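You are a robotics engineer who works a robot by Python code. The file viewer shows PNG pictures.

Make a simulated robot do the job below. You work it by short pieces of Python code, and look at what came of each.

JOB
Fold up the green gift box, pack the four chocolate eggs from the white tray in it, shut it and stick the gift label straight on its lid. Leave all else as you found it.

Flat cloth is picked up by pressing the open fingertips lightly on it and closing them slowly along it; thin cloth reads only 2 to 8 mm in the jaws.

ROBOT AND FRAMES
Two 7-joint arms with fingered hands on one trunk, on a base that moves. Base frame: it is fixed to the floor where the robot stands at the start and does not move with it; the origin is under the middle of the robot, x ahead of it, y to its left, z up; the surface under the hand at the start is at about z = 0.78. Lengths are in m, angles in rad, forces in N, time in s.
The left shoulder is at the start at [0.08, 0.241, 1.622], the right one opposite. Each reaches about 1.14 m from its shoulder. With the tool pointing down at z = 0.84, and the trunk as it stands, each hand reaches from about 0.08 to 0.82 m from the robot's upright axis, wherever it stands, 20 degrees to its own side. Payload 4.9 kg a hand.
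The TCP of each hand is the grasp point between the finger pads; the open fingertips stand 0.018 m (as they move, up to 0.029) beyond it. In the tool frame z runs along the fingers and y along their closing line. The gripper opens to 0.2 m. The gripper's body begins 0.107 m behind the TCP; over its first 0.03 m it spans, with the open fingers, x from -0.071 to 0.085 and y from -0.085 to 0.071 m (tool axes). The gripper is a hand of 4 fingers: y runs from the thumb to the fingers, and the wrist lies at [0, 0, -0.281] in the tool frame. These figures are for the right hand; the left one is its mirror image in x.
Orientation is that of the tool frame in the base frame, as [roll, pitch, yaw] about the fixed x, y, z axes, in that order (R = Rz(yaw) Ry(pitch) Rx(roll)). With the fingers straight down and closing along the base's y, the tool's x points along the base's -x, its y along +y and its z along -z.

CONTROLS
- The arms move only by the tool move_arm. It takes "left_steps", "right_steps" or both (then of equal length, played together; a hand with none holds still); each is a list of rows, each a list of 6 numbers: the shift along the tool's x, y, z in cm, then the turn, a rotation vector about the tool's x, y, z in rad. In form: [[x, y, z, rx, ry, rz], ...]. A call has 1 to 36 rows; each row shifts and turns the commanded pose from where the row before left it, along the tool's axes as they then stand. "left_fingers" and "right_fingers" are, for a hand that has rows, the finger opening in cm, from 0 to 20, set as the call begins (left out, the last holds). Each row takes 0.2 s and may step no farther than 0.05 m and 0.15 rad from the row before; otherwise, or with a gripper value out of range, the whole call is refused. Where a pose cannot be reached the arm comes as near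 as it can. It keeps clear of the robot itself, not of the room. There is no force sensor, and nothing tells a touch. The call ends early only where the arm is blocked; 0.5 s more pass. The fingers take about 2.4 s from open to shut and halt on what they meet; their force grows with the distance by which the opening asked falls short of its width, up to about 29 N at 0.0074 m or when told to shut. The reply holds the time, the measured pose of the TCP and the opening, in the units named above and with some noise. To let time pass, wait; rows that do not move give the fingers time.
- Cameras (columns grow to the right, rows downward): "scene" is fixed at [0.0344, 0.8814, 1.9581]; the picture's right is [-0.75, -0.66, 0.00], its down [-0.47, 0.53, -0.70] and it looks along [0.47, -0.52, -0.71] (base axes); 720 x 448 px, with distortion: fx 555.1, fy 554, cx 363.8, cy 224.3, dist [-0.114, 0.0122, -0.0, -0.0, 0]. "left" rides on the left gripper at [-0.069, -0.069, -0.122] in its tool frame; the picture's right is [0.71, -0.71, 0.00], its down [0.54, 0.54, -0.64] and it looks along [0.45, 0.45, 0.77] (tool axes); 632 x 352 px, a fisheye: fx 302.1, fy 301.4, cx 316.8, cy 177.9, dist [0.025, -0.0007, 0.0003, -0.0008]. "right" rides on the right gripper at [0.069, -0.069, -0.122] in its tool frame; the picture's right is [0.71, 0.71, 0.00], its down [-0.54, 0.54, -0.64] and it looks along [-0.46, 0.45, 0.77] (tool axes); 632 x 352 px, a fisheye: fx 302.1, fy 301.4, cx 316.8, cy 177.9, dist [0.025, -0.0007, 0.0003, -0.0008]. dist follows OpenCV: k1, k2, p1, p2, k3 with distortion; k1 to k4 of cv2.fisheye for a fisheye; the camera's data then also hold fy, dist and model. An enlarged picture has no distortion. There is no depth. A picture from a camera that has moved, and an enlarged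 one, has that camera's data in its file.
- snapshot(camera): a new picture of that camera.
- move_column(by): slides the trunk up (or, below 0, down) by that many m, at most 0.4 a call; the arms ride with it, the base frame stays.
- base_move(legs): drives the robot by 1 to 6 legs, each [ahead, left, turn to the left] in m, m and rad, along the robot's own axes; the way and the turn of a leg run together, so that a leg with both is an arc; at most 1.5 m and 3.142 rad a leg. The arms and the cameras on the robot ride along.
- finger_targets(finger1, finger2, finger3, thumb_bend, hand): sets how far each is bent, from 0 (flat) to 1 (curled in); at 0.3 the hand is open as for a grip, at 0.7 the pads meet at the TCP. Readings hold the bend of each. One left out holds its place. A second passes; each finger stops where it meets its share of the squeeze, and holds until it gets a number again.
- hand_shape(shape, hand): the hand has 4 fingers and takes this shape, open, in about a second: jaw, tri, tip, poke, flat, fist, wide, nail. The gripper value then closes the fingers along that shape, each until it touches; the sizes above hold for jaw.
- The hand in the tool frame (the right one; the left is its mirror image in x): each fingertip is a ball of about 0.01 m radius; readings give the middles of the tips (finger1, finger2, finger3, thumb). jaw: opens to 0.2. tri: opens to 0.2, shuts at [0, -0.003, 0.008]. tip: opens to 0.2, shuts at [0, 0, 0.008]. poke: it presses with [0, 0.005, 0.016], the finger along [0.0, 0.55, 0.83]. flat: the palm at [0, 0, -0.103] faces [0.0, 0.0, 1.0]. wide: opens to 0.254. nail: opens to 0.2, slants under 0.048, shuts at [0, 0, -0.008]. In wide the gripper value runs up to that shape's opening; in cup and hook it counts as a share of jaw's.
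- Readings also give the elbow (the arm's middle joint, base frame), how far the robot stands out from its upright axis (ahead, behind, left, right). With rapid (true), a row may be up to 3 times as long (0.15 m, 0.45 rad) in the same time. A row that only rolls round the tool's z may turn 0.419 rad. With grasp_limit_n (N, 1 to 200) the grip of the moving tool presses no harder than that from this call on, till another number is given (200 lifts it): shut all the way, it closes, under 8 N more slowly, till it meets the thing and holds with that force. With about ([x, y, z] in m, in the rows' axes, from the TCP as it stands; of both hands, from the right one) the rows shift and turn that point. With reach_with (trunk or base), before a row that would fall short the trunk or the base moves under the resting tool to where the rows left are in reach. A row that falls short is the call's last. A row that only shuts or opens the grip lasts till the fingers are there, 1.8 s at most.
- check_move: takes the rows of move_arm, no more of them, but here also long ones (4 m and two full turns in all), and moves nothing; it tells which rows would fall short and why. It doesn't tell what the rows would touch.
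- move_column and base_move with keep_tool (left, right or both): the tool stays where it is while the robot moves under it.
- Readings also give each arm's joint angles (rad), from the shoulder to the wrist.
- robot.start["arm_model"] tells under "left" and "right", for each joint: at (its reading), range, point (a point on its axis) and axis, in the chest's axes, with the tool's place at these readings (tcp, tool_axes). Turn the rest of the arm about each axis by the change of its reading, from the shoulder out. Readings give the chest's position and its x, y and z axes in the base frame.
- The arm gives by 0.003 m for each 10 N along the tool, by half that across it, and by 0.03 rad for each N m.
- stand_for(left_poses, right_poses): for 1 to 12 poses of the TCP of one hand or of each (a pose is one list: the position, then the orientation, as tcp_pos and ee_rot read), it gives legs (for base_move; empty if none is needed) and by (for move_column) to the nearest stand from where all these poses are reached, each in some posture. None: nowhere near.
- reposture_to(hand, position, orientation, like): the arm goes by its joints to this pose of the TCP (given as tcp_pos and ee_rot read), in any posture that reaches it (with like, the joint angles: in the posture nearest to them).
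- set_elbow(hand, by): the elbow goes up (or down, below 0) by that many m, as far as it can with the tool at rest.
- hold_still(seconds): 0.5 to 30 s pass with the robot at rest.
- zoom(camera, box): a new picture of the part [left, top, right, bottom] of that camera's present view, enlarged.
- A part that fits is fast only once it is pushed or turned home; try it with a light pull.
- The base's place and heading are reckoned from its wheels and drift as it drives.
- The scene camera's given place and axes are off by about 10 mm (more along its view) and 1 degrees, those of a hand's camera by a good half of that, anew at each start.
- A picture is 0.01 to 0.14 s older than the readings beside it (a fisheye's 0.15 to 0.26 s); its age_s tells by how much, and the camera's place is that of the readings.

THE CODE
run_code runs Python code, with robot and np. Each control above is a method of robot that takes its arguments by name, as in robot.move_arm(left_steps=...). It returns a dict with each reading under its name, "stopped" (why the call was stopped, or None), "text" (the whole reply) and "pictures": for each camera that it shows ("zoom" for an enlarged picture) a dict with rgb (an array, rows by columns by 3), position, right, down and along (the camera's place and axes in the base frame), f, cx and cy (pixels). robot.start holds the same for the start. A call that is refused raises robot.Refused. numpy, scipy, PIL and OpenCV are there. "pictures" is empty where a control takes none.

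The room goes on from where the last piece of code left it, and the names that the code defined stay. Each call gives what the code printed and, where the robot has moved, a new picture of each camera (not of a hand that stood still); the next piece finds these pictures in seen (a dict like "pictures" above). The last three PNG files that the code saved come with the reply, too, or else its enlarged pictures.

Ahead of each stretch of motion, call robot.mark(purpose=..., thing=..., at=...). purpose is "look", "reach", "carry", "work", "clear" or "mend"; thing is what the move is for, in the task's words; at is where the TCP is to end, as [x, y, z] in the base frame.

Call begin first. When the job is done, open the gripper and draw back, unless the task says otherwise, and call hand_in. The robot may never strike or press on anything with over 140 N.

Request:
begin()

```text
The code runs in /workdir/runs/start0.
t: 0.0
left_tcp_pos: [0.5859, 0.045, 1.0488]
left_ee_rot: [3.14, -0.001, -3.142]
left_grip_width: 0.2
left_shape: jaw
left_bend: [0.3, 0.3, 0.3, 0.3]
left_fingertips: [[-0.1101, 0.0001, 0.0072], [0.0001, 0.1102, 0.0075], [0.1098, -0.0002, 0.0082], [-0.0011, -0.1104, 0.0079]]
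left_joint angles: [-0.386, 0.237, 0.017, 1.763, -0.005, -1.998, 1.937]
left_elbow: [0.2162, 0.1885, 1.1966]
right_tcp_pos: [0.5728, -0.4102, 1.0314]
right_ee_rot: [3.139, -0.002, 3.141]
right_grip_width: 0.1998
right_shape: jaw
right_bend: [0.3, 0.3, 0.3, 0.3]
right_fingertips: [[0.1091, -0.0002, 0.008], [-0.0004, 0.1092, 0.008], [-0.1087, 0.0003, 0.0086], [0.0, -0.1099, 0.0083]]
right_joint angles: [0.169, 0.185, 0.188, 1.794, -0.037, -1.974, -1.939]
right_elbow: [0.2003, -0.2702, 1.194]
trunk travel left (down, up): [-0.639, 0.201]
robot x, y, heading: [-0.002, -0.0005, 0.002]
stands out: [0.707, 0.3, 0.341, 0.532]
chest position: [0.0051, -0.0013, 1.6217]
chest axes: [[1.0, 0.0, -0.0035], [0.0, 1.0, 0.001], [0.0035, -0.001, 1.0]]
at 0 s; pictures: scene, right, left
```

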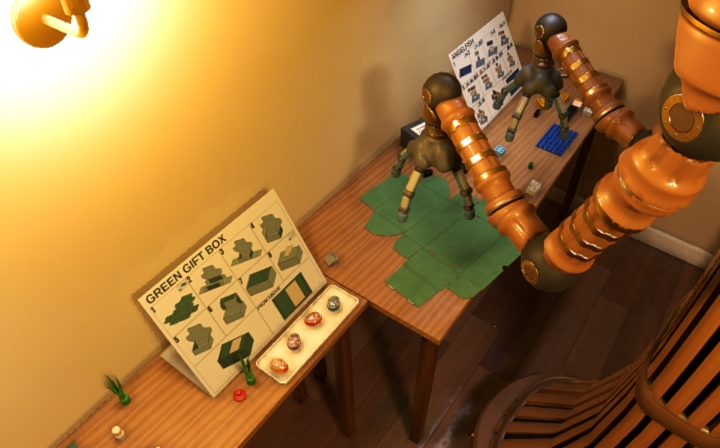

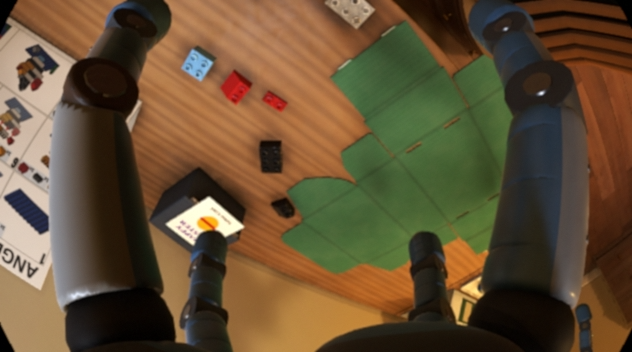

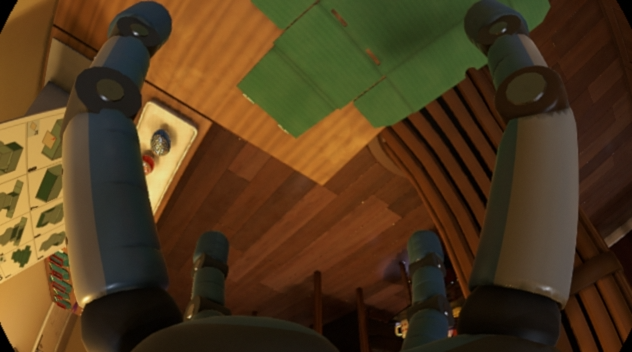

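```python
from PIL import Image
import cv2
print(robot.start.keys())
for k,v in robot.start['pictures'].items():
    print(k,{a:b for a,b in v.items() if a!='rgb'}, v['rgb'].shape)
print(robot.start['arm_model'])
z=robot.zoom(camera='scene', box=[130,180,340,400])
Image.fromarray(z['pictures']['zoom']['rgb']).save('z1.png')
print({a:b for a,b in z['pictures']['zoom'].items() if a!='rgb'}, z['pictures']['zoom']['rgb'].shape)
z=robot.zoom(camera='scene', box=[340,150,560,320])
Image.fromarray(z['pictures']['zoom']['rgb']).save('z2.png')
z=robot.zoom(camera='right', box=[130,140,290,280])
Image.fromarray(z['pictures']['zoom']['rgb']).save('z3.png')
```

```text
dict_keys(['stopped', 'text', 't', 'left_tcp_pos', 'left_ee_rot', 'left_grip_width', 'left_shape', 'left_bend', 'left_fingertips', 'left_joint angles', 'left_elbow', 'right_tcp_pos', 'right_ee_rot', 'right_grip_width', 'right_shape', 'right_bend', 'right_fingertips', 'right_joint angles', 'right_elbow', 'trunk travel left (down, up)', 'robot x, y, heading', 'stands out', 'chest position', 'chest axes', 'pictures', 'arm_model'])
scene {'position': array([0.0344, 0.8814, 1.9581]), 'right': array([-0.7477, -0.664 ,  0.    ]), 'down': array([-0.4736,  0.5333, -0.701 ]), 'along': array([ 0.4655, -0.5241, -0.7132]), 'f': 555.1, 'cx': 363.8, 'cy': 224.3, 'fy': 554.0, 'dist': array([-0.114 ,  0.0122, -0.    , -0.    ,  0.    ]), 'model': 'radial', 'age_s': 0.028} (448, 720, 3)
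right {'position': array([ 0.5023, -0.4806,  1.1519]), 'right': array([-0.7085,  0.7057,  0.0017]), 'down': array([0.5414, 0.5419, 0.6428]), 'along': array([ 0.4528,  0.4563, -0.766 ]), 'f': 302.1, 'cx': 316.8, 'cy': 177.9, 'fy': 301.4, 'dist': array([ 0.025 , -0.0007,  0.0003, -0.0008]), 'model': 'fisheye', 'age_s': 0.203} (352, 632, 3)
left {'position': array([ 0.6541, -0.023 ,  1.1701]), 'right': array([-7.075e-01, -7.067e-01,  3.000e-04]), 'down': array([-0.5405,  0.5413,  0.6441]), 'along': array([-0.4553,  0.4555, -0.765 ]), 'f': 302.1, 'cx': 316.8, 'cy': 177.9, 'fy': 301.4, 'dist': array([ 0.025 , -0.0007,  0.0003, -0.0008]), 'model': 'fisheye', 'age_s': 0.195} (352, 632, 3)
{'left': {'at': [-0.38624, 0.23789, 0.01798, 1.76278, -0.00559, -1.9984, 1.93697], 'range': [[-1.8675, 1.8675], [-1.15192, 2.16421], [-2.56563, 2.56563], [0.03491, 2.56563], [-2.86234, 2.86234], [-2.00713, 2.00713], [-3.00197, 3.00197]], 'point': [[0.074, 0.2427, 0.1105], [0.0744, 0.2426, 0.0002], [0.1041, 0.2306, -0.1301], [0.211, 0.188, -0.4242], [0.3391, 0.1386, -0.4062], [0.5769, 0.0472, -0.2883], [0.5773, 0.0472, -0.3583]], 'axis': [[-0.0035, 0.001, 1.0], [-0.3767, -0.9263, -0.0003], [-0.2217, 0.0898, 0.971], [-0.3604, -0.9328, 0.004], [-0.8471, 0.3255, -0.4201], [-0.3582, -0.9336, -0.0011], [-0.0059, 0.0011, 1.0]], 'slides': [False, False, False, False, False, False, False], 'tcp': [0.5785, 0.0469, -0.569], 'tool_axes': [[-1.0, 0.0001, -0.0059], [0.0001, 1.0, -0.0011], [0.0059, -0.0011, -1.0]]}, 'right': {'at': [0.16895, 0.18466, 0.18832, 1.7949, -0.03648, -1.97397, -1.93924], 'range': [[-1.8675, 1.8675], [-1.15192, 2.16421], [-2.56563, 2.56563], [0.03491, 2.56563], [-2.86234, 2.86234], [-2.00713, 2.00713], [-3.00197, 3.00197]], 'point': [[0.074, -0.2391, 0.111], [0.0743, -0.2393, 0.0007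], [0.0991, -0.2435, -0.1311], [0.1949, -0.2679, -0.431], [0.3239, -0.3161, -0.4164], [0.5641, -0.409, -0.3048], [0.5645, -0.4091, -0.3748]], 'axis': [[0.0035, -0.001, -1.0], [-0.1682, -0.9858, 0.0004], [0.1845, -0.0319, -0.9823], [-0.3465, -0.9374, -0.0346], [0.8557, -0.331, 0.3977], [-0.3603, -0.9328, -0.0011], [0.0059, -0.0011, -1.0]], 'slides': [False, False, False, False, False, False, False], 'tcp': [0.5657, -0.4093, -0.5855], 'tool_axes': [[-1.0, 0.0002, -0.0059], [0.0002, 1.0, -0.0011], [0.0059, -0.0011, -1.0]]}}
{'position': array([0.0344, 0.8814, 1.9581]), 'right': array([-0.7477, -0.664 ,  0.    ]), 'down': array([-0.4736,  0.5333, -0.701 ]), 'along': array([ 0.4655, -0.5241, -0.7132]), 'f': 1098.6, 'cx': 622.7, 'cy': 89.7, 'age_s': 0.028} (450, 720, 3)
at 0 s; pictures: z1.png, z2.png, z3.png
```

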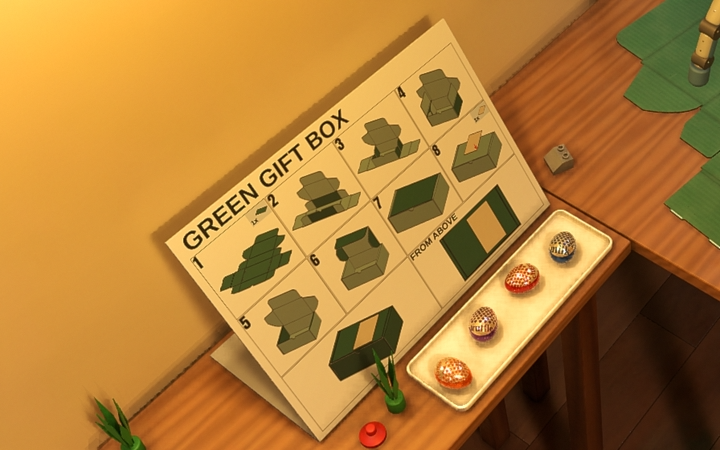

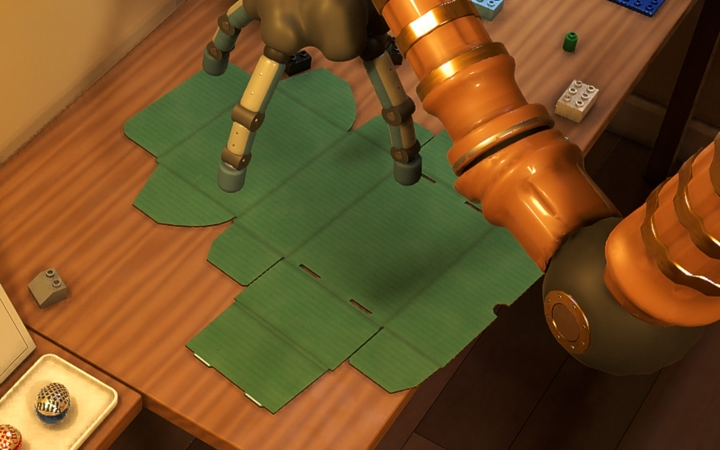

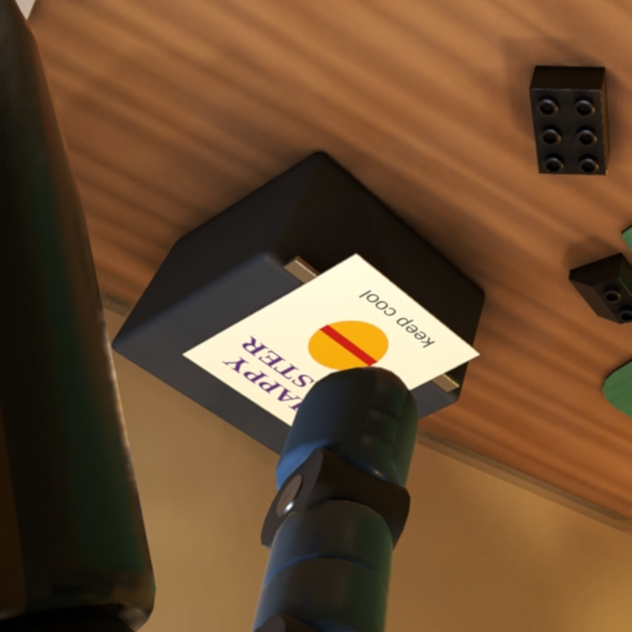

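```python
def Z(cam,box,name=None):
    z=robot.zoom(camera=cam, box=box)['pictures']['zoom']
    if name: Image.fromarray(z['rgb']).save(name)
    return z
a=Z('scene',[150,262,255,332],'z1.png')
b=Z('scene',[215,205,320,275],'z2.png')
c=Z('scene',[200,262,330,372],'z3.png')
```

```text
at 0 s; pictures: z1.png, z2.png, z3.png
```

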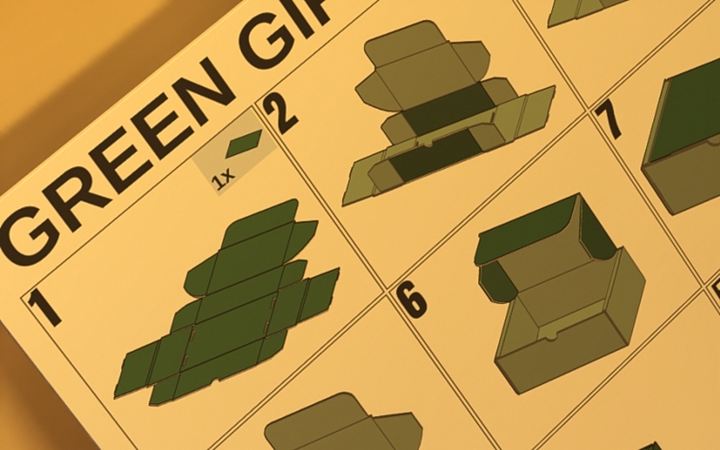

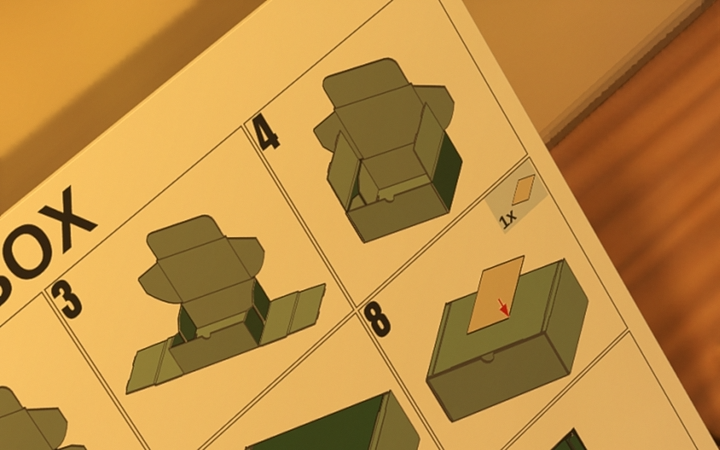

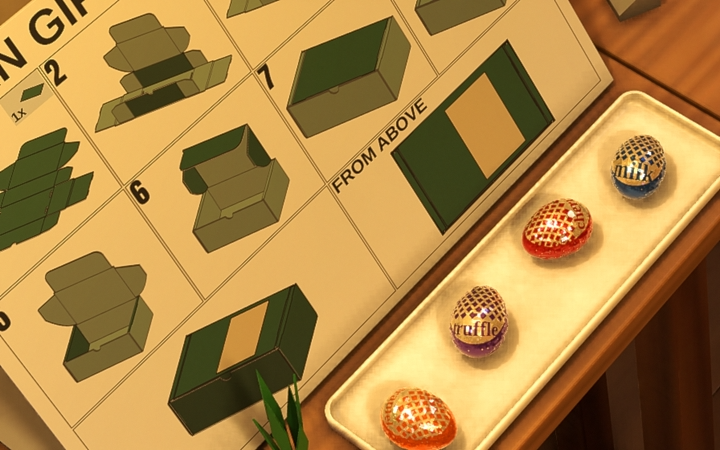

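```python
a=Z('scene',[175,280,255,330],'z1.png')
b=Z('scene',[170,315,270,378],'z2.png')
c=Z('scene',[235,235,325,325],'z3.png')
```

```text
at 0 s; pictures: z1.png, z2.png, z3.png
```

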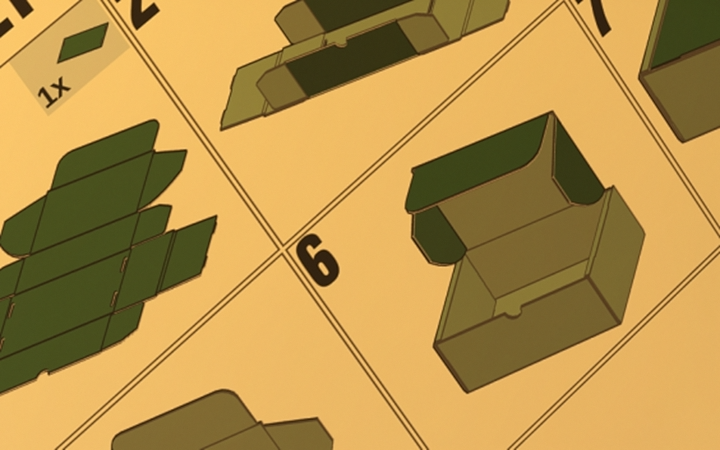

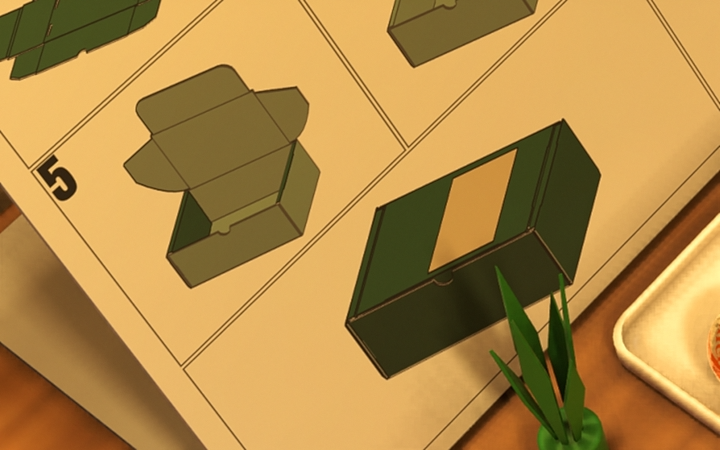

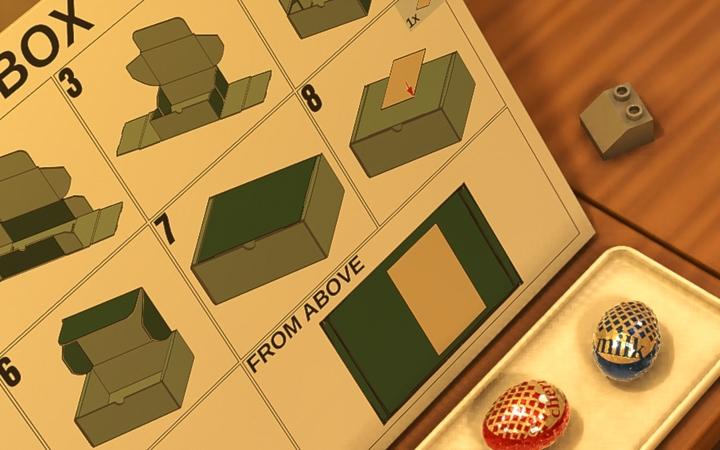

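```python
def proj(cam,P):
    P=np.asarray(P,float); d=P-cam['position']
    x=d@cam['right']; y=d@cam['down']; z=d@cam['along']
    m=cam.get('model'); fx=cam['f']; fy=cam.get('fy',fx)
    if m=='fisheye':
        r=np.sqrt(x*x+y*y)+1e-12; th=np.arctan2(r,z); k=cam['dist']
        td=th*(1+k[0]*th**2+k[1]*th**4+k[2]*th**6+k[3]*th**8)
        u=x/r*td; v=y/r*td
    elif m=='radial':
        u=x/z; v=y/z; r2=u*u+v*v; k=cam['dist']; s=1+k[0]*r2+k[1]*r2*r2+k[4]*r2**3
        u=u*s; v=v*s
    else:
        u=x/z; v=y/z
    return np.stack([fx*u+cam['cx'],fy*v+cam['cy']],-1)
def ray(cam,uv):
    fx=cam['f']; fy=cam.get('fy',fx); m=cam.get('model')
    u=(uv[0]-cam['cx'])/fx; v=(uv[1]-cam['cy'])/fy
    if m=='fisheye':
        td=np.hypot(u,v); th=td; k=cam['dist']
        for i in range(20): th=td/(1+k[0]*th**2+k[1]*th**4+k[2]*th**6+k[3]*th**8)
        d=np.array([u/td*np.sin(th),v/td*np.sin(th),np.cos(th)])
    elif m=='radial':
        x,y=u,v;k=cam['dist']
        for i in range(30):
            r2=x*x+y*y; s=1+k[0]*r2+k[1]*r2*r2; x=u/s;y=v/s
        d=np.array([x,y,1.])
    else: d=np.array([u,v,1.])
    d=d[0]*cam['right']+d[1]*cam['down']+d[2]*cam['along']
    return d/np.linalg.norm(d)
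def onz(cam,uv,z):
    d=ray(cam,uv); return cam['position']+d*(z-cam['position'][2])/d[2]
def tri(obs):
    A=np.zeros((3,3));b=np.zeros(3)
    for cam,uv in obs:
        d=ray(cam,uv);M=np.eye(3)-np.outer(d,d);A+=M;b+=M@cam['position']
    P=np.linalg.solve(A,b)
    return P,[np.round(proj(c,P)-np.array(uv),1) for c,uv in obs]
def top(cam,z=0.78,xr=(0.3,0.95),yr=(-0.45,0.45),res=0.001,grid=0.05):
    xs=np.arange(xr[1],xr[0],-res); ys=np.arange(yr[1],yr[0],-res)
    X,Y=np.meshgrid(xs,ys,indexing='ij')
    uv=proj(cam,np.stack([X,Y,np.full_like(X,z)],-1)).astype(np.float32)
    im=cv2.remap(cam['rgb'],uv[...,0],uv[...,1],cv2.INTER_CUBIC)
    im=np.ascontiguousarray(im)
    if grid:
        for gx in np.arange(np.ceil(xr[0]/grid)*grid,xr[1],grid):
            r=int(round((xr[1]-gx)/res)); cv2.line(im,(0,r),(12,r),(255,255,255),1); cv2.putText(im,'%.2f'%gx,(14,r+4),0,0.4,(255,255,255),1)
            for gy in np.arange(np.ceil(yr[0]/grid)*grid,yr[1],grid):
                c=int(round((yr[1]-gy)/res)); cv2.circle(im,(c,r),1,(255,255,255),-1)
        for gy in np.arange(np.ceil(yr[0]/grid)*grid,yr[1],grid):
            c=int(round((yr[1]-gy)/res)); cv2.line(im,(c,0),(c,10),(255,255,255),1); cv2.putText(im,'%.2f'%gy,(c-16,22),0,0.4,(255,255,255),1)
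    return im
def sv(im,n): Image.fromarray(im).save(n)
S0=robot.start['pictures']
zs=Z('scene',[340,150,560,320])
sv(top(zs),'t1.png'); sv(top(S0['right']),'t2.png'); sv(top(S0['left']),'t3.png')
```

```text
at 0 s; pictures: t1.png, t2.png, t3.png
```

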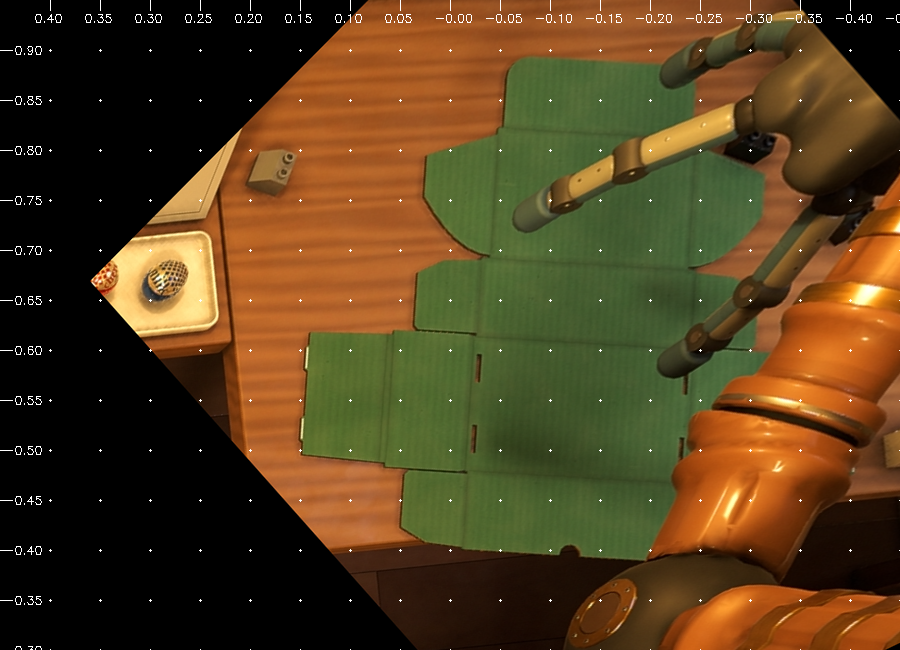

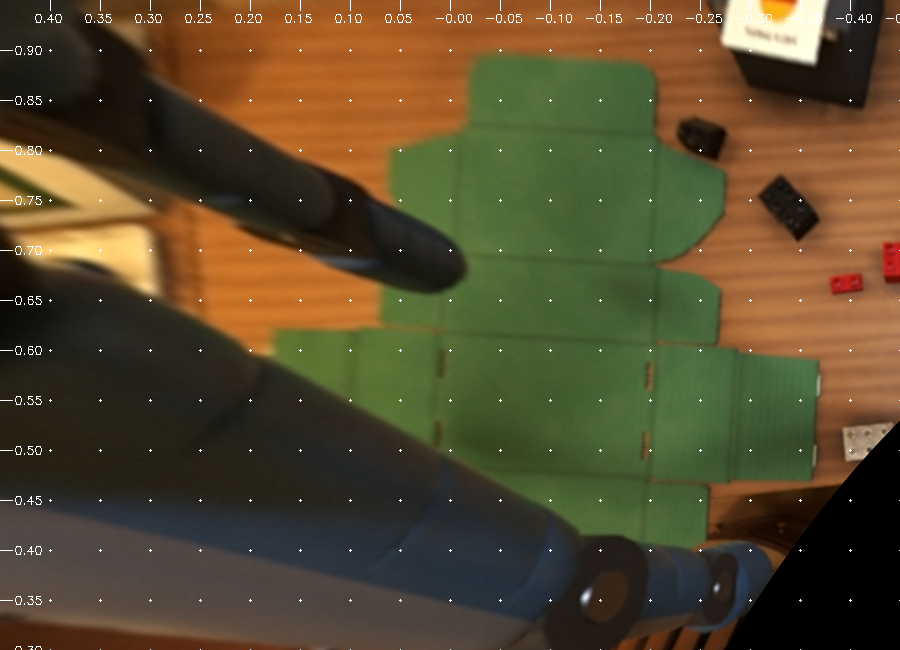

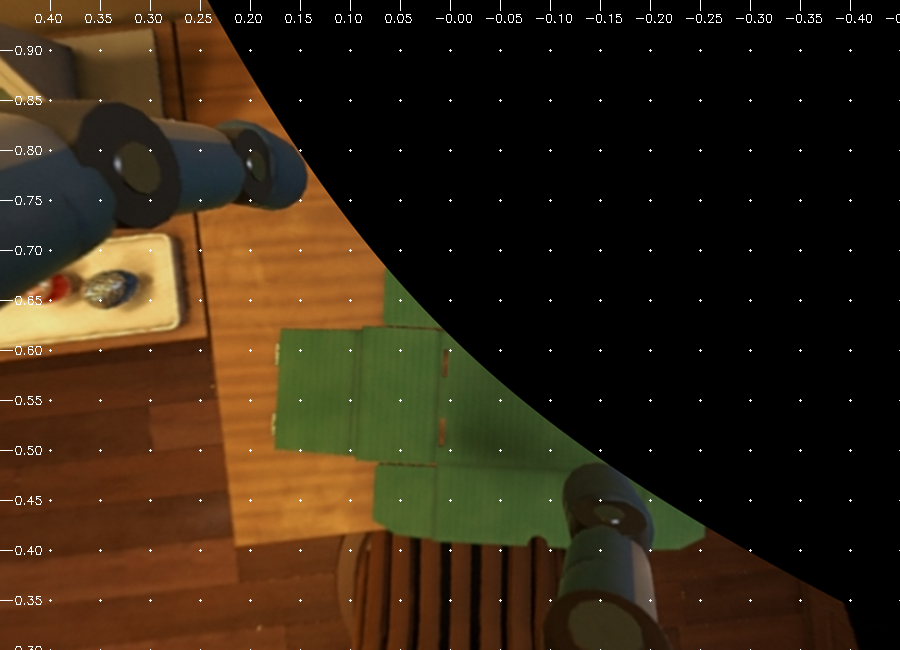

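```python
a=Z('scene',[375,235,495,310],'z1.png')
b=Z('left',[230,20,420,150],'z2.png')
c=Z('right',[320,10,500,190],'z3.png')
```

```text
at 0 s; pictures: z1.png, z2.png, z3.png
```

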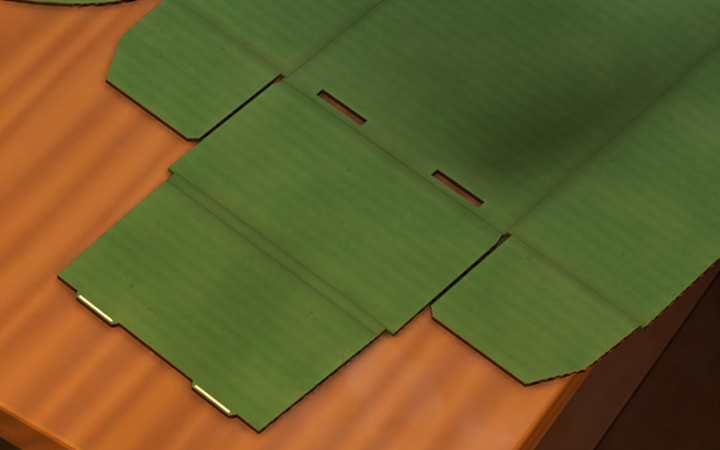

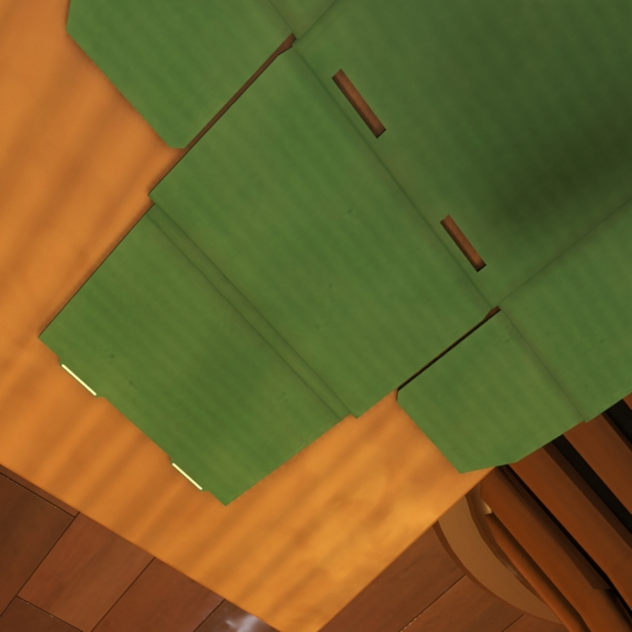

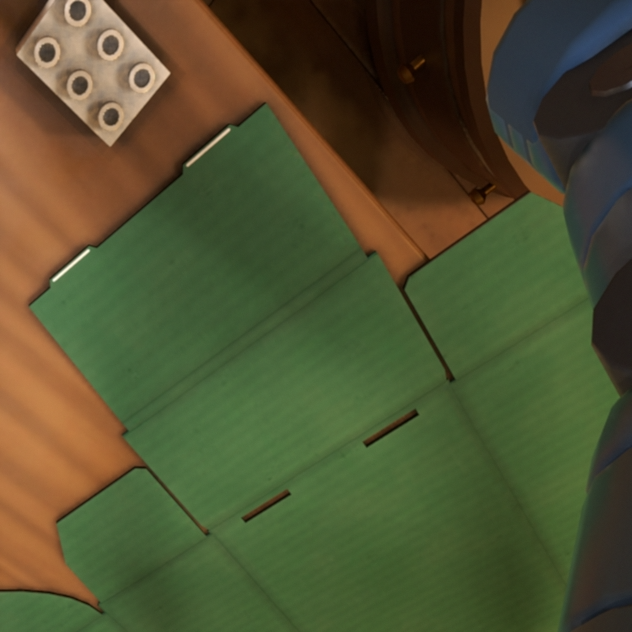

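```python
d=Z('scene',[350,165,470,255],'z1.png')
e=Z('right',[270,130,450,290],'z2.png')
f=Z('scene',[385,100,465,160],'z3.png')
```

```text
at 0 s; pictures: z1.png, z2.png, z3.png
```

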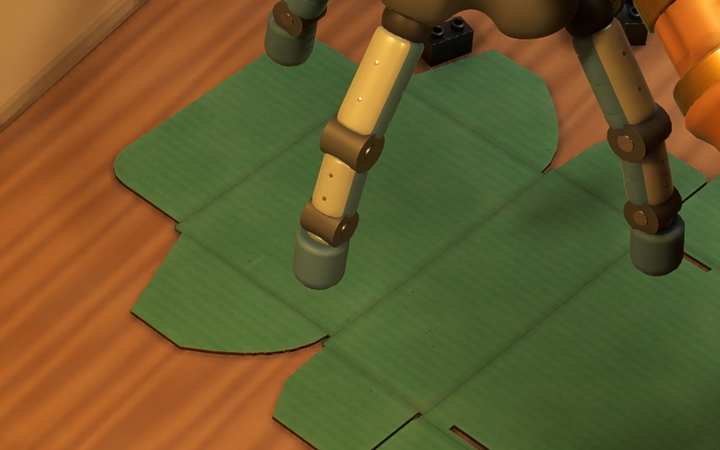

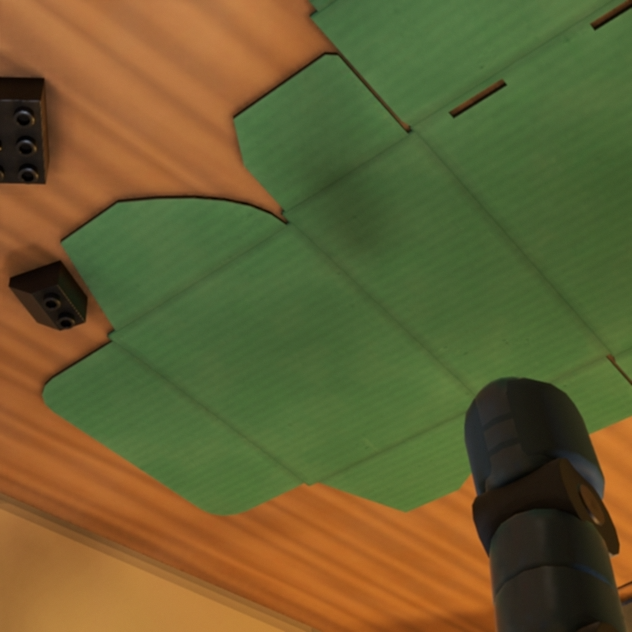

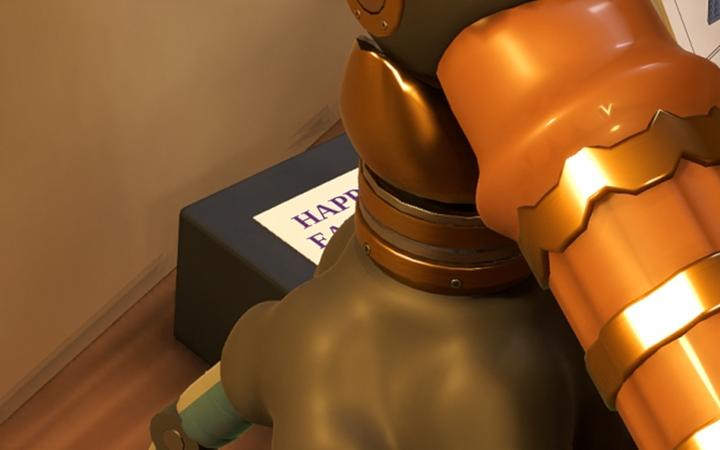

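```python
for n,q in zip('abcde',[a,b,c,d,e]): print(n,{k:v for k,v in q.items() if k!='rgb'})
g=Z('right',[395,100,500,260],'z1.png')
h=Z('left',[340,0,560,140],'z2.png')
i_=Z('scene',[480,70,590,160],'z3.png')
```

```text
a {'position': array([0.0344, 0.8814, 1.9581]), 'right': array([-0.7477, -0.664 ,  0.    ]), 'down': array([-0.4736,  0.5333, -0.701 ]), 'along': array([ 0.4655, -0.5241, -0.7132]), 'f': 3288.1, 'cx': -65.3, 'cy': -63.7, 'age_s': 0.028}
b {'position': array([ 0.6541, -0.023 ,  1.1701]), 'right': array([-7.075e-01, -7.067e-01,  3.000e-04]), 'down': array([-0.5405,  0.5413,  0.6441]), 'along': array([-0.4553,  0.4555, -0.765 ]), 'f': 886.3, 'cx': 286.5, 'cy': 621.8, 'age_s': 0.195}
c {'position': array([ 0.5023, -0.4806,  1.1519]), 'right': array([-0.7085,  0.7057,  0.0017]), 'down': array([0.5414, 0.5419, 0.6428]), 'along': array([ 0.4528,  0.4563, -0.766 ]), 'f': 827.7, 'cx': -9.1, 'cy': 591.3, 'age_s': 0.203}
d {'position': array([0.0344, 0.8814, 1.9581]), 'right': array([-0.7477, -0.664 ,  0.    ]), 'down': array([-0.4736,  0.5333, -0.701 ]), 'along': array([ 0.4655, -0.5241, -0.7132]), 'f': 2754.9, 'cx': 129.2, 'cy': 296.6, 'age_s': 0.028}
e {'position': array([ 0.5023, -0.4806,  1.1519]), 'right': array([-0.7085,  0.7057,  0.0017]), 'down': array([0.5414, 0.5419, 0.6428]), 'along': array([ 0.4528,  0.4563, -0.766 ]), 'f': 964.3, 'cx': 157.1, 'cy': 198.0, 'age_s': 0.203}
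at 0 s; pictures: z1.png, z2.png, z3.png
```

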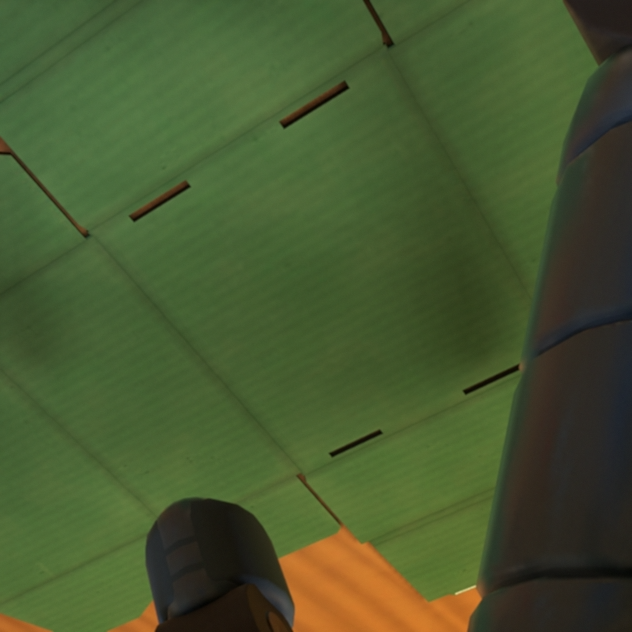

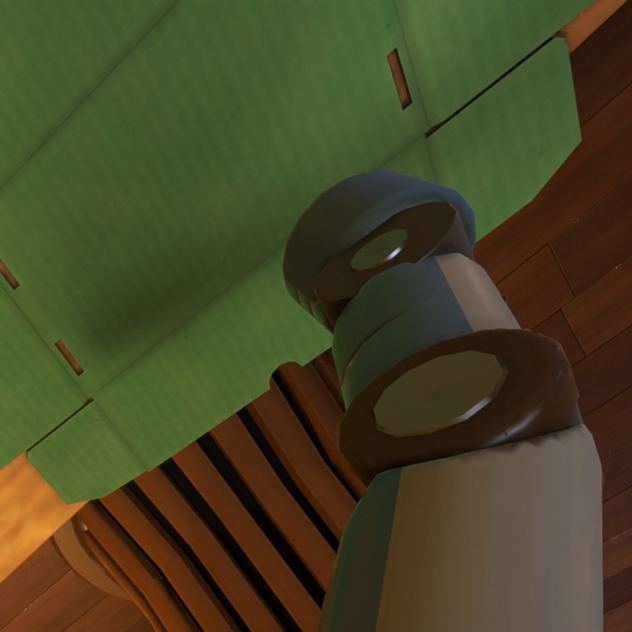

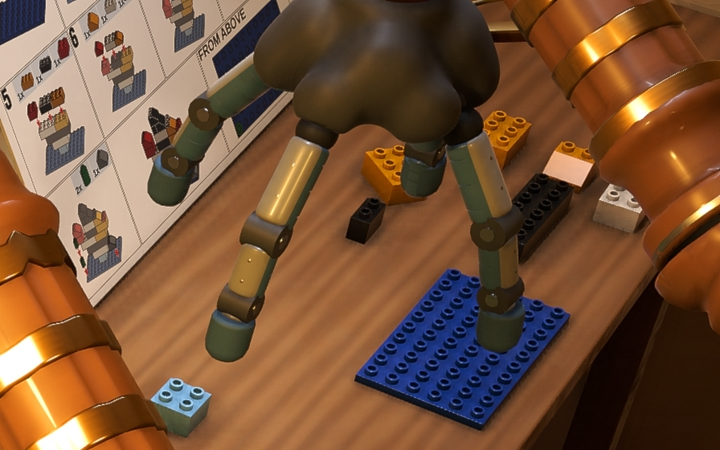

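```python
from scipy.spatial.transform import Rotation as Rot
from scipy.optimize import least_squares
def Rm(rpy): return Rot.from_euler('xyz',rpy).as_matrix()
CAL={'scene':np.zeros(6),'left':np.zeros(6),'right':np.zeros(6)}
def corr(cam,which,p=None):
    p=CAL[which] if p is None else p
    M=np.stack([cam['right'],cam['down'],cam['along']],1)
    U,_,Vt=np.linalg.svd(M); M=U@Vt
    M2=M@Rot.from_rotvec(p[3:]).as_matrix()
    c=dict(cam); c['position']=cam['position']+M@p[:3]; c['right'],c['down'],c['along']=M2.T
    return c
def lite(c): return {k:v for k,v in c.items() if k!='rgb'}
OBS=[]  # (point name, which, cam, uv)
def add(n,w,c,uv): OBS.append((n,w,lite(c),np.array(uv,float)))
W={'a':('scene',a),'d':('scene',d),'i':('scene',i_),'b':('left',b),'h':('left',h),'c':('right',c),'e':('right',e),'g':('right',g)}
pts={'LIb':dict(a=(57,277),b=(39,336),g=(429,601)),'LIf':dict(a=(260,430),b=(226,504)),
'LSb':dict(a=(168,171),b=(149,194),g=(358,543)),'LSf':dict(a=(394,332),b=(357,417)),
'sLb':dict(a=(341.5,107),b=(359,103.5),g=(356,443)),'sLf':dict(a=(457.5,188.7),b=(463,243),h=(69,357)),
'eLf':dict(a=(526,383),b=(461,472),h=(67,503)),
'sRb':dict(c=(267,506),g=(160,201),e=(478,98)),'sRf':dict(c=(391,428),g=(314,104),h=(400,79)),
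'wL1':dict(d=(131,312),e=(406,511)),'wL2':dict(d=(181,347),e=(463,488)),
'wR1':dict(d=(494,50),e=(61,241)),'wR2':dict(d=(547,86),e=(120,200)),'wR0':dict(d=(546,172),e=(287,222)),
'tL':dict(d=(179,222),e=(303,484)),'cRf':dict(c=(452,380),g=(390,45),h=(427,135)),'cLb':dict(a=(281,77),b=(293,39),g=(301,476))}
for n,o in pts.items():
    for k,uv in o.items(): add(n,W[k][0],W[k][1],uv)
st=robot.start
def tips(st,h): return np.array(st[h+'_tcp_pos'])+np.array(st[h+'_fingertips'])@Rm(st[h+'_ee_rot']).T
KN=[] # known points: (P, which, cam, uv, sigma m)
tl=tips(st,'left'); tr=tips(st,'right')
print(np.round(proj(d,tl)),np.round(proj(i_,tr)))
```

```text
[[249.  67.]
 [278. 284.]
 [607. 271.]
 [551.  55.]] [[446. 353.]
 [184. 362.]
 [127. 213.]
 [372. 204.]]
at 0 s; pictures: none, as the robot has not moved
```

```python
for P,uv in zip(tl[:3],[(290,43),(320,263),(656,250)]): KN.append((P,'scene',lite(d),np.array(uv,float),0.002))
for P,uv in zip(tr,[(499,328),(228,339),(168,184),(421,175)]): KN.append((P,'scene',lite(i_),np.array(uv,float),0.002))
PT={}
def BA(verbose=True,extra=None):
    names=sorted({o[0] for o in OBS})
    P0=[]
    for n in names:
        ob=[(corr(o[2],o[1]),o[3]) for o in OBS if o[0]==n]
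        P0.append(PT[n] if n in PT else onz(ob[0][0],ob[0][1],0.782))
    ks=['scene','left','right']
    x0=np.concatenate([CAL[k] for k in ks]+P0)
    def res(x,det=False):
        C={k:x[6*j:6*j+6] for j,k in enumerate(ks)}; P={n:x[18+3*j:21+3*j] for j,n in enumerate(names)}
        r=[]
        for n,w,c,uv in OBS:
            cc=corr(c,w,C[w]); dist=np.linalg.norm(P[n]-cc['position'])
            r+=list((proj(cc,P[n])-uv)/c['f']*dist/0.0007)
        for Pk,w,c,uv,s in KN:
            cc=corr(c,w,C[w]); dist=np.linalg.norm(Pk-cc['position'])
            r+=list((proj(cc,Pk)-uv)/c['f']*dist/s)
        r+=list(C['scene']/np.array([.01,.01,.02,.017,.017,.017]))
        for k in ks[1:]: r+=list(C[k]/np.array([.004,.004,.006,.008,.008,.008]))
        if extra: r+=list(extra(P))
        return np.array(r)
    s=least_squares(res,x0,x_scale=0.01,loss='soft_l1',f_scale=2)
    for j,k in enumerate(ks): CAL[k]=s.x[6*j:6*j+6]
    for j,n in enumerate(names): PT[n]=s.x[18+3*j:21+3*j]
    if verbose:
        for k in ks: print(k,np.round(CAL[k],4))
        r=res(s.x)
        for n in names: print(n,np.round(PT[n],4),[np.round(r[2*j:2*j+2],1).tolist() for j,o in enumerate(OBS) if o[0]==n])
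        print('known',np.round(r[2*len(OBS):2*len(OBS)+2*len(KN)],1))
BA()
```

```text
scene [-0.0048 -0.0008  0.0142 -0.0082 -0.0107 -0.0004]
left [ 0.001   0.0002 -0.0044  0.0008 -0.0041  0.0027]
right [-0.0003  0.0012  0.0044  0.0023 -0.0019  0.0009]
LIb [0.623  0.167  0.7835] [[0.0, -0.2], [0.0, 0.7], [-0.4, -0.2]]
LIf [0.5034 0.1728 0.7843] [[-0.1, -0.0], [0.1, 0.0]]
LSb [0.6262 0.0851 0.7819] [[-0.5, -0.4], [-0.5, -1.1], [1.8, -0.7]]
LSf [0.4918 0.0921 0.7843] [[0.0, -0.0], [-0.0, -0.0]]
cLb [0.6214 0.0058 0.7835] [[0.3, 0.1], [-0.0, 0.2], [-0.4, 0.2]]
cRf [ 0.4736 -0.1985  0.7823] [[0.2, -0.1], [0.4, -0.0], [-0.2, -0.4]]
eLf [0.4325 0.0759 0.7839] [[0.2, -0.0], [-0.5, -0.3], [0.3, 0.3]]
sLb [0.5884 0.0024 0.7836] [[0.1, 0.6], [0.5, 0.0], [-0.4, 0.7]]
sLf [0.5192 0.0064 0.7837] [[-0.0, 0.0], [0.1, -0.0], [-0.0, 0.0]]
sRb [ 0.5052 -0.4782  1.1493] [[-0.0, 0.0], [-0.0, 0.0], [-0.0, 0.0]]
sRf [ 0.507  -0.1961  0.7827] [[-0.6, -0.1], [-0.1, 0.3], [0.3, 0.5]]
tL [ 0.8261 -0.0209  0.7833] [[-0.3, -0.5], [0.3, -0.4]]
wL1 [0.7975 0.054  0.7828] [[-0.2, -0.3], [0.2, -0.3]]
wL2 [0.7551 0.057  0.7842] [[0.7, 1.0], [-0.7, 0.9]]
wR0 [ 0.6863 -0.2038  0.7828] [[0.1, 0.1], [-0.1, 0.1]]
wR1 [ 0.7787 -0.2752  0.7815] [[0.7, 1.0], [-0.7, 1.0]]
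wR2 [ 0.7359 -0.2723  0.7798] [[-1.0, -1.3], [1.0, -1.3]]
known [-0.2  0.1  0.   0.  -0.6 -0.1 -0.7 -0.4  0.5 -0.7  1.   0.6 -0.2  0.3]
at 0 s; pictures: none, as the robot has not moved
```

```python
OBS[:]=[o for o in OBS if o[0]!='sRb']; PT.pop('sRb')
BA(False)
zr=Z('right',[260,0,520,290]); zl=Z('left',[220,0,560,200])
sv(top(corr(zs,'scene'),0.783,xr=(0.36,0.92),yr=(-0.42,0.28),res=0.0007),'t1.png')
sv(top(corr(zr,'right'),0.783,xr=(0.36,0.92),yr=(-0.42,0.28),res=0.0007),'t2.png')
sv(top(corr(S0['scene'],'scene'),0.78,xr=(0.0,1.2),yr=(-1.0,1.1),res=0.002,grid=0.1),'t3.png')
```

```text
at 0 s; pictures: t1.png, t2.png, t3.png
```

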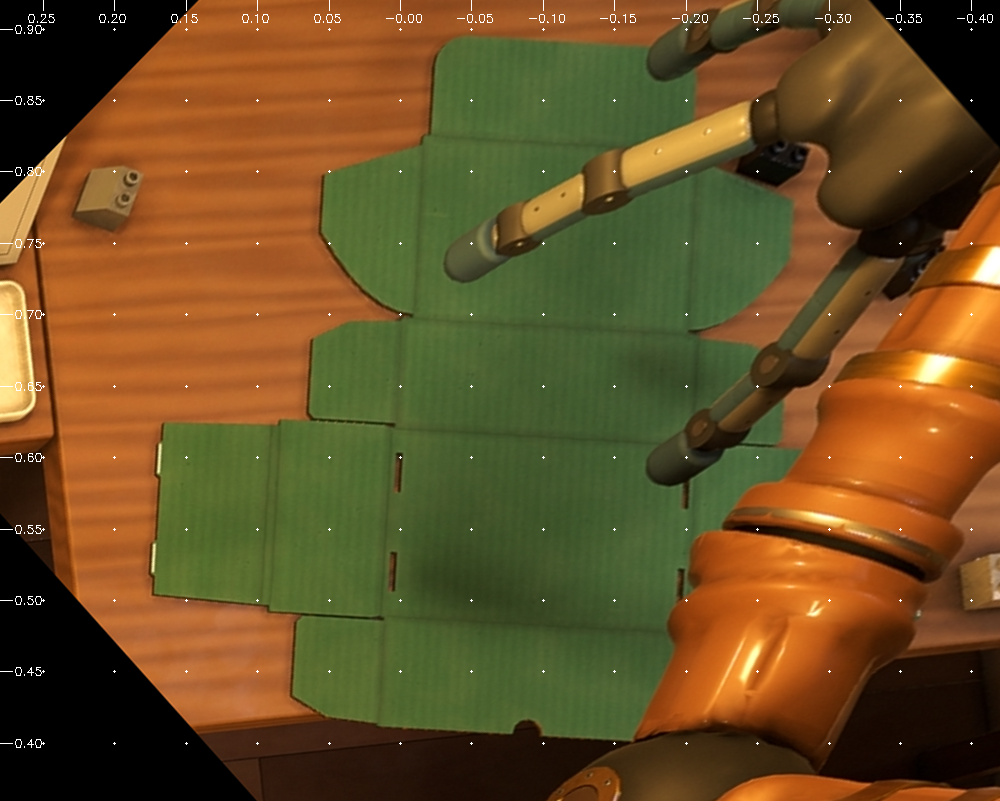

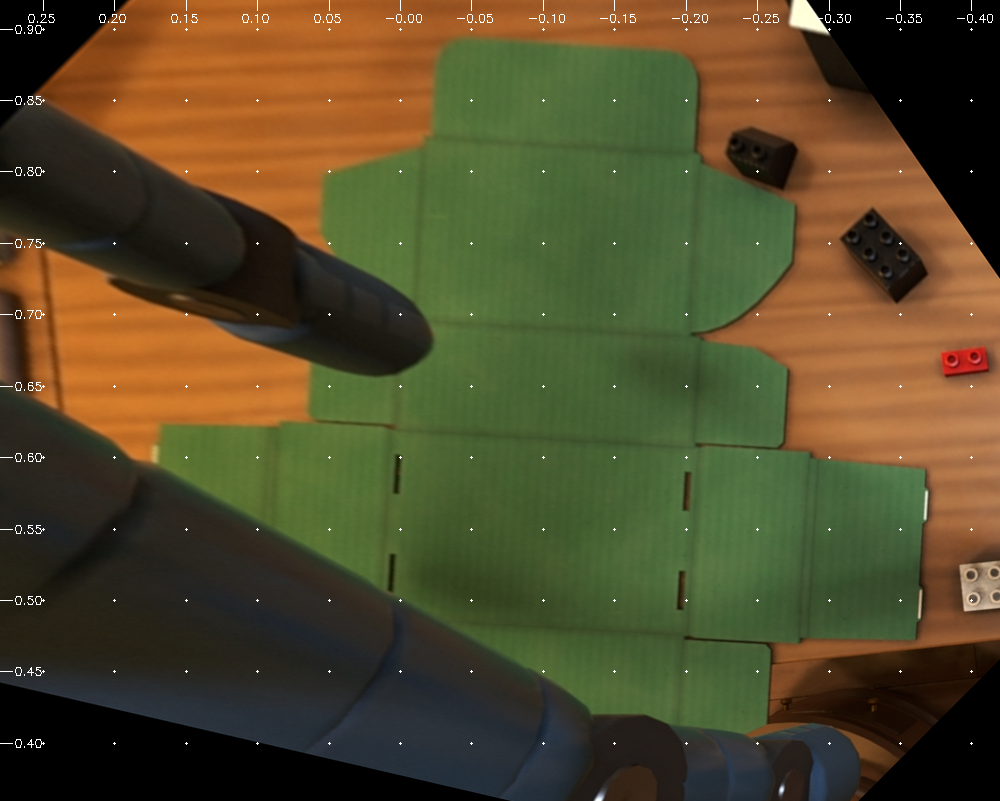

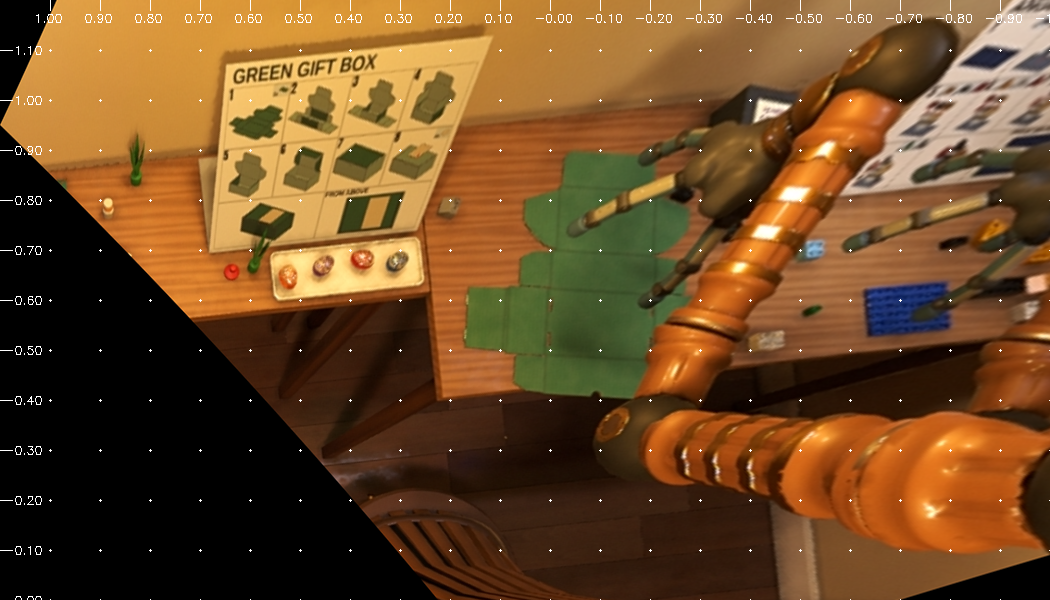

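```python
def onplane(cam,uv,p0,n):
    dd=ray(cam,uv); return cam['position']+dd*((np.array(p0)-cam['position'])@n)/(dd@n)
ci=corr(i_,'scene'); Rr=Rm(st['right_ee_rot']); pr=np.array(st['right_tcp_pos'])
for uv in [(316,135),(266,236),(241,304),(228,339)]: print('f2',np.round((onplane(ci,uv,pr,Rr[:,0])-pr)@Rr,4))
for uv in [(465,128),(496,228),(499,297),(499,328)]: print('f1',np.round((onplane(ci,uv,pr,Rr[:,1])-pr)@Rr,4))
# box frame
cz=corr(zs,'scene')
yaw0=np.deg2rad(-3.2)
Z('scene',[385,120,485,230],'z1.png');
print([m for m in dir(robot) if not m.startswith('_')])
```

```text
f2 [-0.      0.0579 -0.1008]
f2 [ 0.      0.0926 -0.0522]
f2 [-0.      0.105  -0.0126]
f2 [0.     0.1117 0.0081]
f1 [ 0.059   0.     -0.1025]
f1 [ 0.092   0.     -0.0517]
f1 [ 0.1052  0.     -0.011 ]
f1 [ 0.1106 -0.      0.0081]
['Refused', 'start']
at 0 s; pictures: z1.png
```

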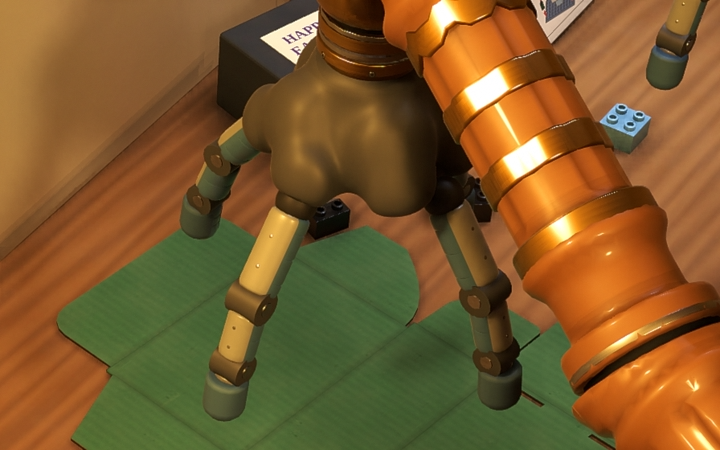

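```python
from scipy.spatial.transform import Slerp
np.set_printoptions(suppress=True,linewidth=160)
CMD={h:(np.array(st[h+'_tcp_pos'],float),Rm(st[h+'_ee_rot'])) for h in ('left','right')}
LAST=st
def U(v): v=np.array(v,float); return v/np.linalg.norm(v)
def ori(z,y):
    z=U(z); y=np.array(y,float); y=U(y-z*(y@z)); return np.stack([np.cross(y,z),y,z],1)
def rpy(R): return Rot.from_matrix(R).as_euler('xyz')
def meas(h,r=None):
    r=r or LAST; return np.array(r[h+'_tcp_pos']),Rm(r[h+'_ee_rot'])
def interp(start,wps,ds=0.03,da=0.12,n=None):
    out=[];p0,R0=start
    for w in wps:
        p1=np.array(w[0],float);R1=w[1] if w[1] is not None else R0
        rv=Rot.from_matrix(R0.T@R1).as_rotvec()
        k=w[2] if len(w)>2 else max(1,int(np.ceil(max(np.linalg.norm(p1-p0)/ds,np.linalg.norm(rv)/da)-1e-9)))
        for j in range(1,k+1): out.append((p0+(p1-p0)*j/k,R0@Rot.from_rotvec(rv*j/k).as_matrix()))
        p0,R0=p1,R1
    return out
def torows(start,poses):
    rows=[];p0,R0=start
    for p,R in poses:
        rows.append([float(x) for x in np.r_[R0.T@(p-p0)*100,Rot.from_matrix(R0.T@R).as_rotvec()]]);p0,R0=p,R
    return rows
def show(r=None,hs=('left','right')):
    r=r or LAST
    for h in hs:
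        p,R=meas(h,r); pc,Rc=CMD[h]
        print(h,'tcp',np.round(p,4),'err mm',np.round((p-pc)*1000,1),'rot err',np.round(Rot.from_matrix(R@Rc.T).as_rotvec(),3),'w',r[h+'_grip_width'],'q',r[h+'_joint angles'])
        print('   tips',np.round(np.array(r[h+'_fingertips']),4).tolist())
    print('t',r['t'],'stopped',r['stopped'])
def go(L=None,R=None,lf=None,rf=None,ds=0.03,da=0.12,check=False,quiet=False,**kw):
    global LAST
    P={}
    if L is not None: P['left']=interp(CMD['left'],L,ds,da)
    if R is not None: P['right']=interp(CMD['right'],R,ds,da)
    n=max(len(v) for v in P.values())
    for h in P: P[h]+= [P[h][-1]]*(n-len(P[h]))
    if check:
        args={h+'_steps':torows(CMD[h],P[h])[:36] for h in P}
        print(n,'rows;',robot.check_move(**args)['text']); return
    for s in range(0,n,36):
        args={h+'_steps':torows(CMD[h],P[h][s:s+36]) for h in P}
        if s==0:
            if lf is not None: args['left_fingers']=lf
            if rf is not None: args['right_fingers']=rf
        r=robot.move_arm(**args,**kw); LAST=r
        for h in P: CMD[h]=P[h][min(n,s+36)-1]
        if r['stopped']:
            print('STOPPED',r['stopped']); print(r['text'][:600]); break
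    if not quiet: show(r,tuple(P))
    return r
def ctl(name,**kw):
    global LAST
    LAST=getattr(robot,name)(**kw); return LAST
robot.mark(purpose='reach',thing='green gift box',at=[0.55,-0.12,0.79])
r=ctl('hand_shape',shape='poke',hand='right')
r=ctl('hand_shape',shape='nail',hand='left')
print(r['text'])
Z('scene',[385,120,485,230],'z1.png');Z('scene',[480,70,590,160],'z2.png');
```

```text
t: 2.5
left_tcp_pos: [0.5856, 0.0455, 1.0491]
left_ee_rot: [3.14, -0.001, -3.142]
left_grip_width: 0.2
left_shape: nail
left_bend: [0.0, 0.3, 0.0, 0.3]
left_fingertips: [[-0.1449, -0.0003, -0.0114], [0.0001, 0.1102, 0.0075], [0.145, 0.0001, -0.0123], [-0.0011, -0.1104, 0.0079]]
left_joint angles: [-0.386, 0.237, 0.017, 1.763, -0.007, -2.0, 1.937]
left_elbow: [0.2162, 0.1885, 1.1966]
right_tcp_pos: [0.5726, -0.4098, 1.0313]
right_ee_rot: [3.139, -0.002, 3.141]
right_grip_width: 0.0
right_shape: poke
right_bend: [0.75, 0.75, 0.75, 0.83]
right_fingertips: [[0.0331, 0.0003, -0.0377], [0.001, 0.033, -0.0377], [-0.0338, -0.0001, -0.038], [0.0002, 0.0, 0.0077]]
right_joint angles: [0.169, 0.185, 0.188, 1.794, -0.037, -1.974, -1.939]
right_elbow: [0.2003, -0.2702, 1.194]
trunk travel left (down, up): [-0.639, 0.201]
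robot x, y, heading: [-0.002, -0.0005, 0.002]
stands out: [0.744, 0.3, 0.341, 0.505]
chest position: [0.0051, -0.0013, 1.6217]
chest axes: [[1.0, 0.0, -0.0035], [0.0, 1.0, 0.001], [0.0035, -0.001, 1.0]]
at 2 s; pictures: scene, right, z1.png, z2.png
```

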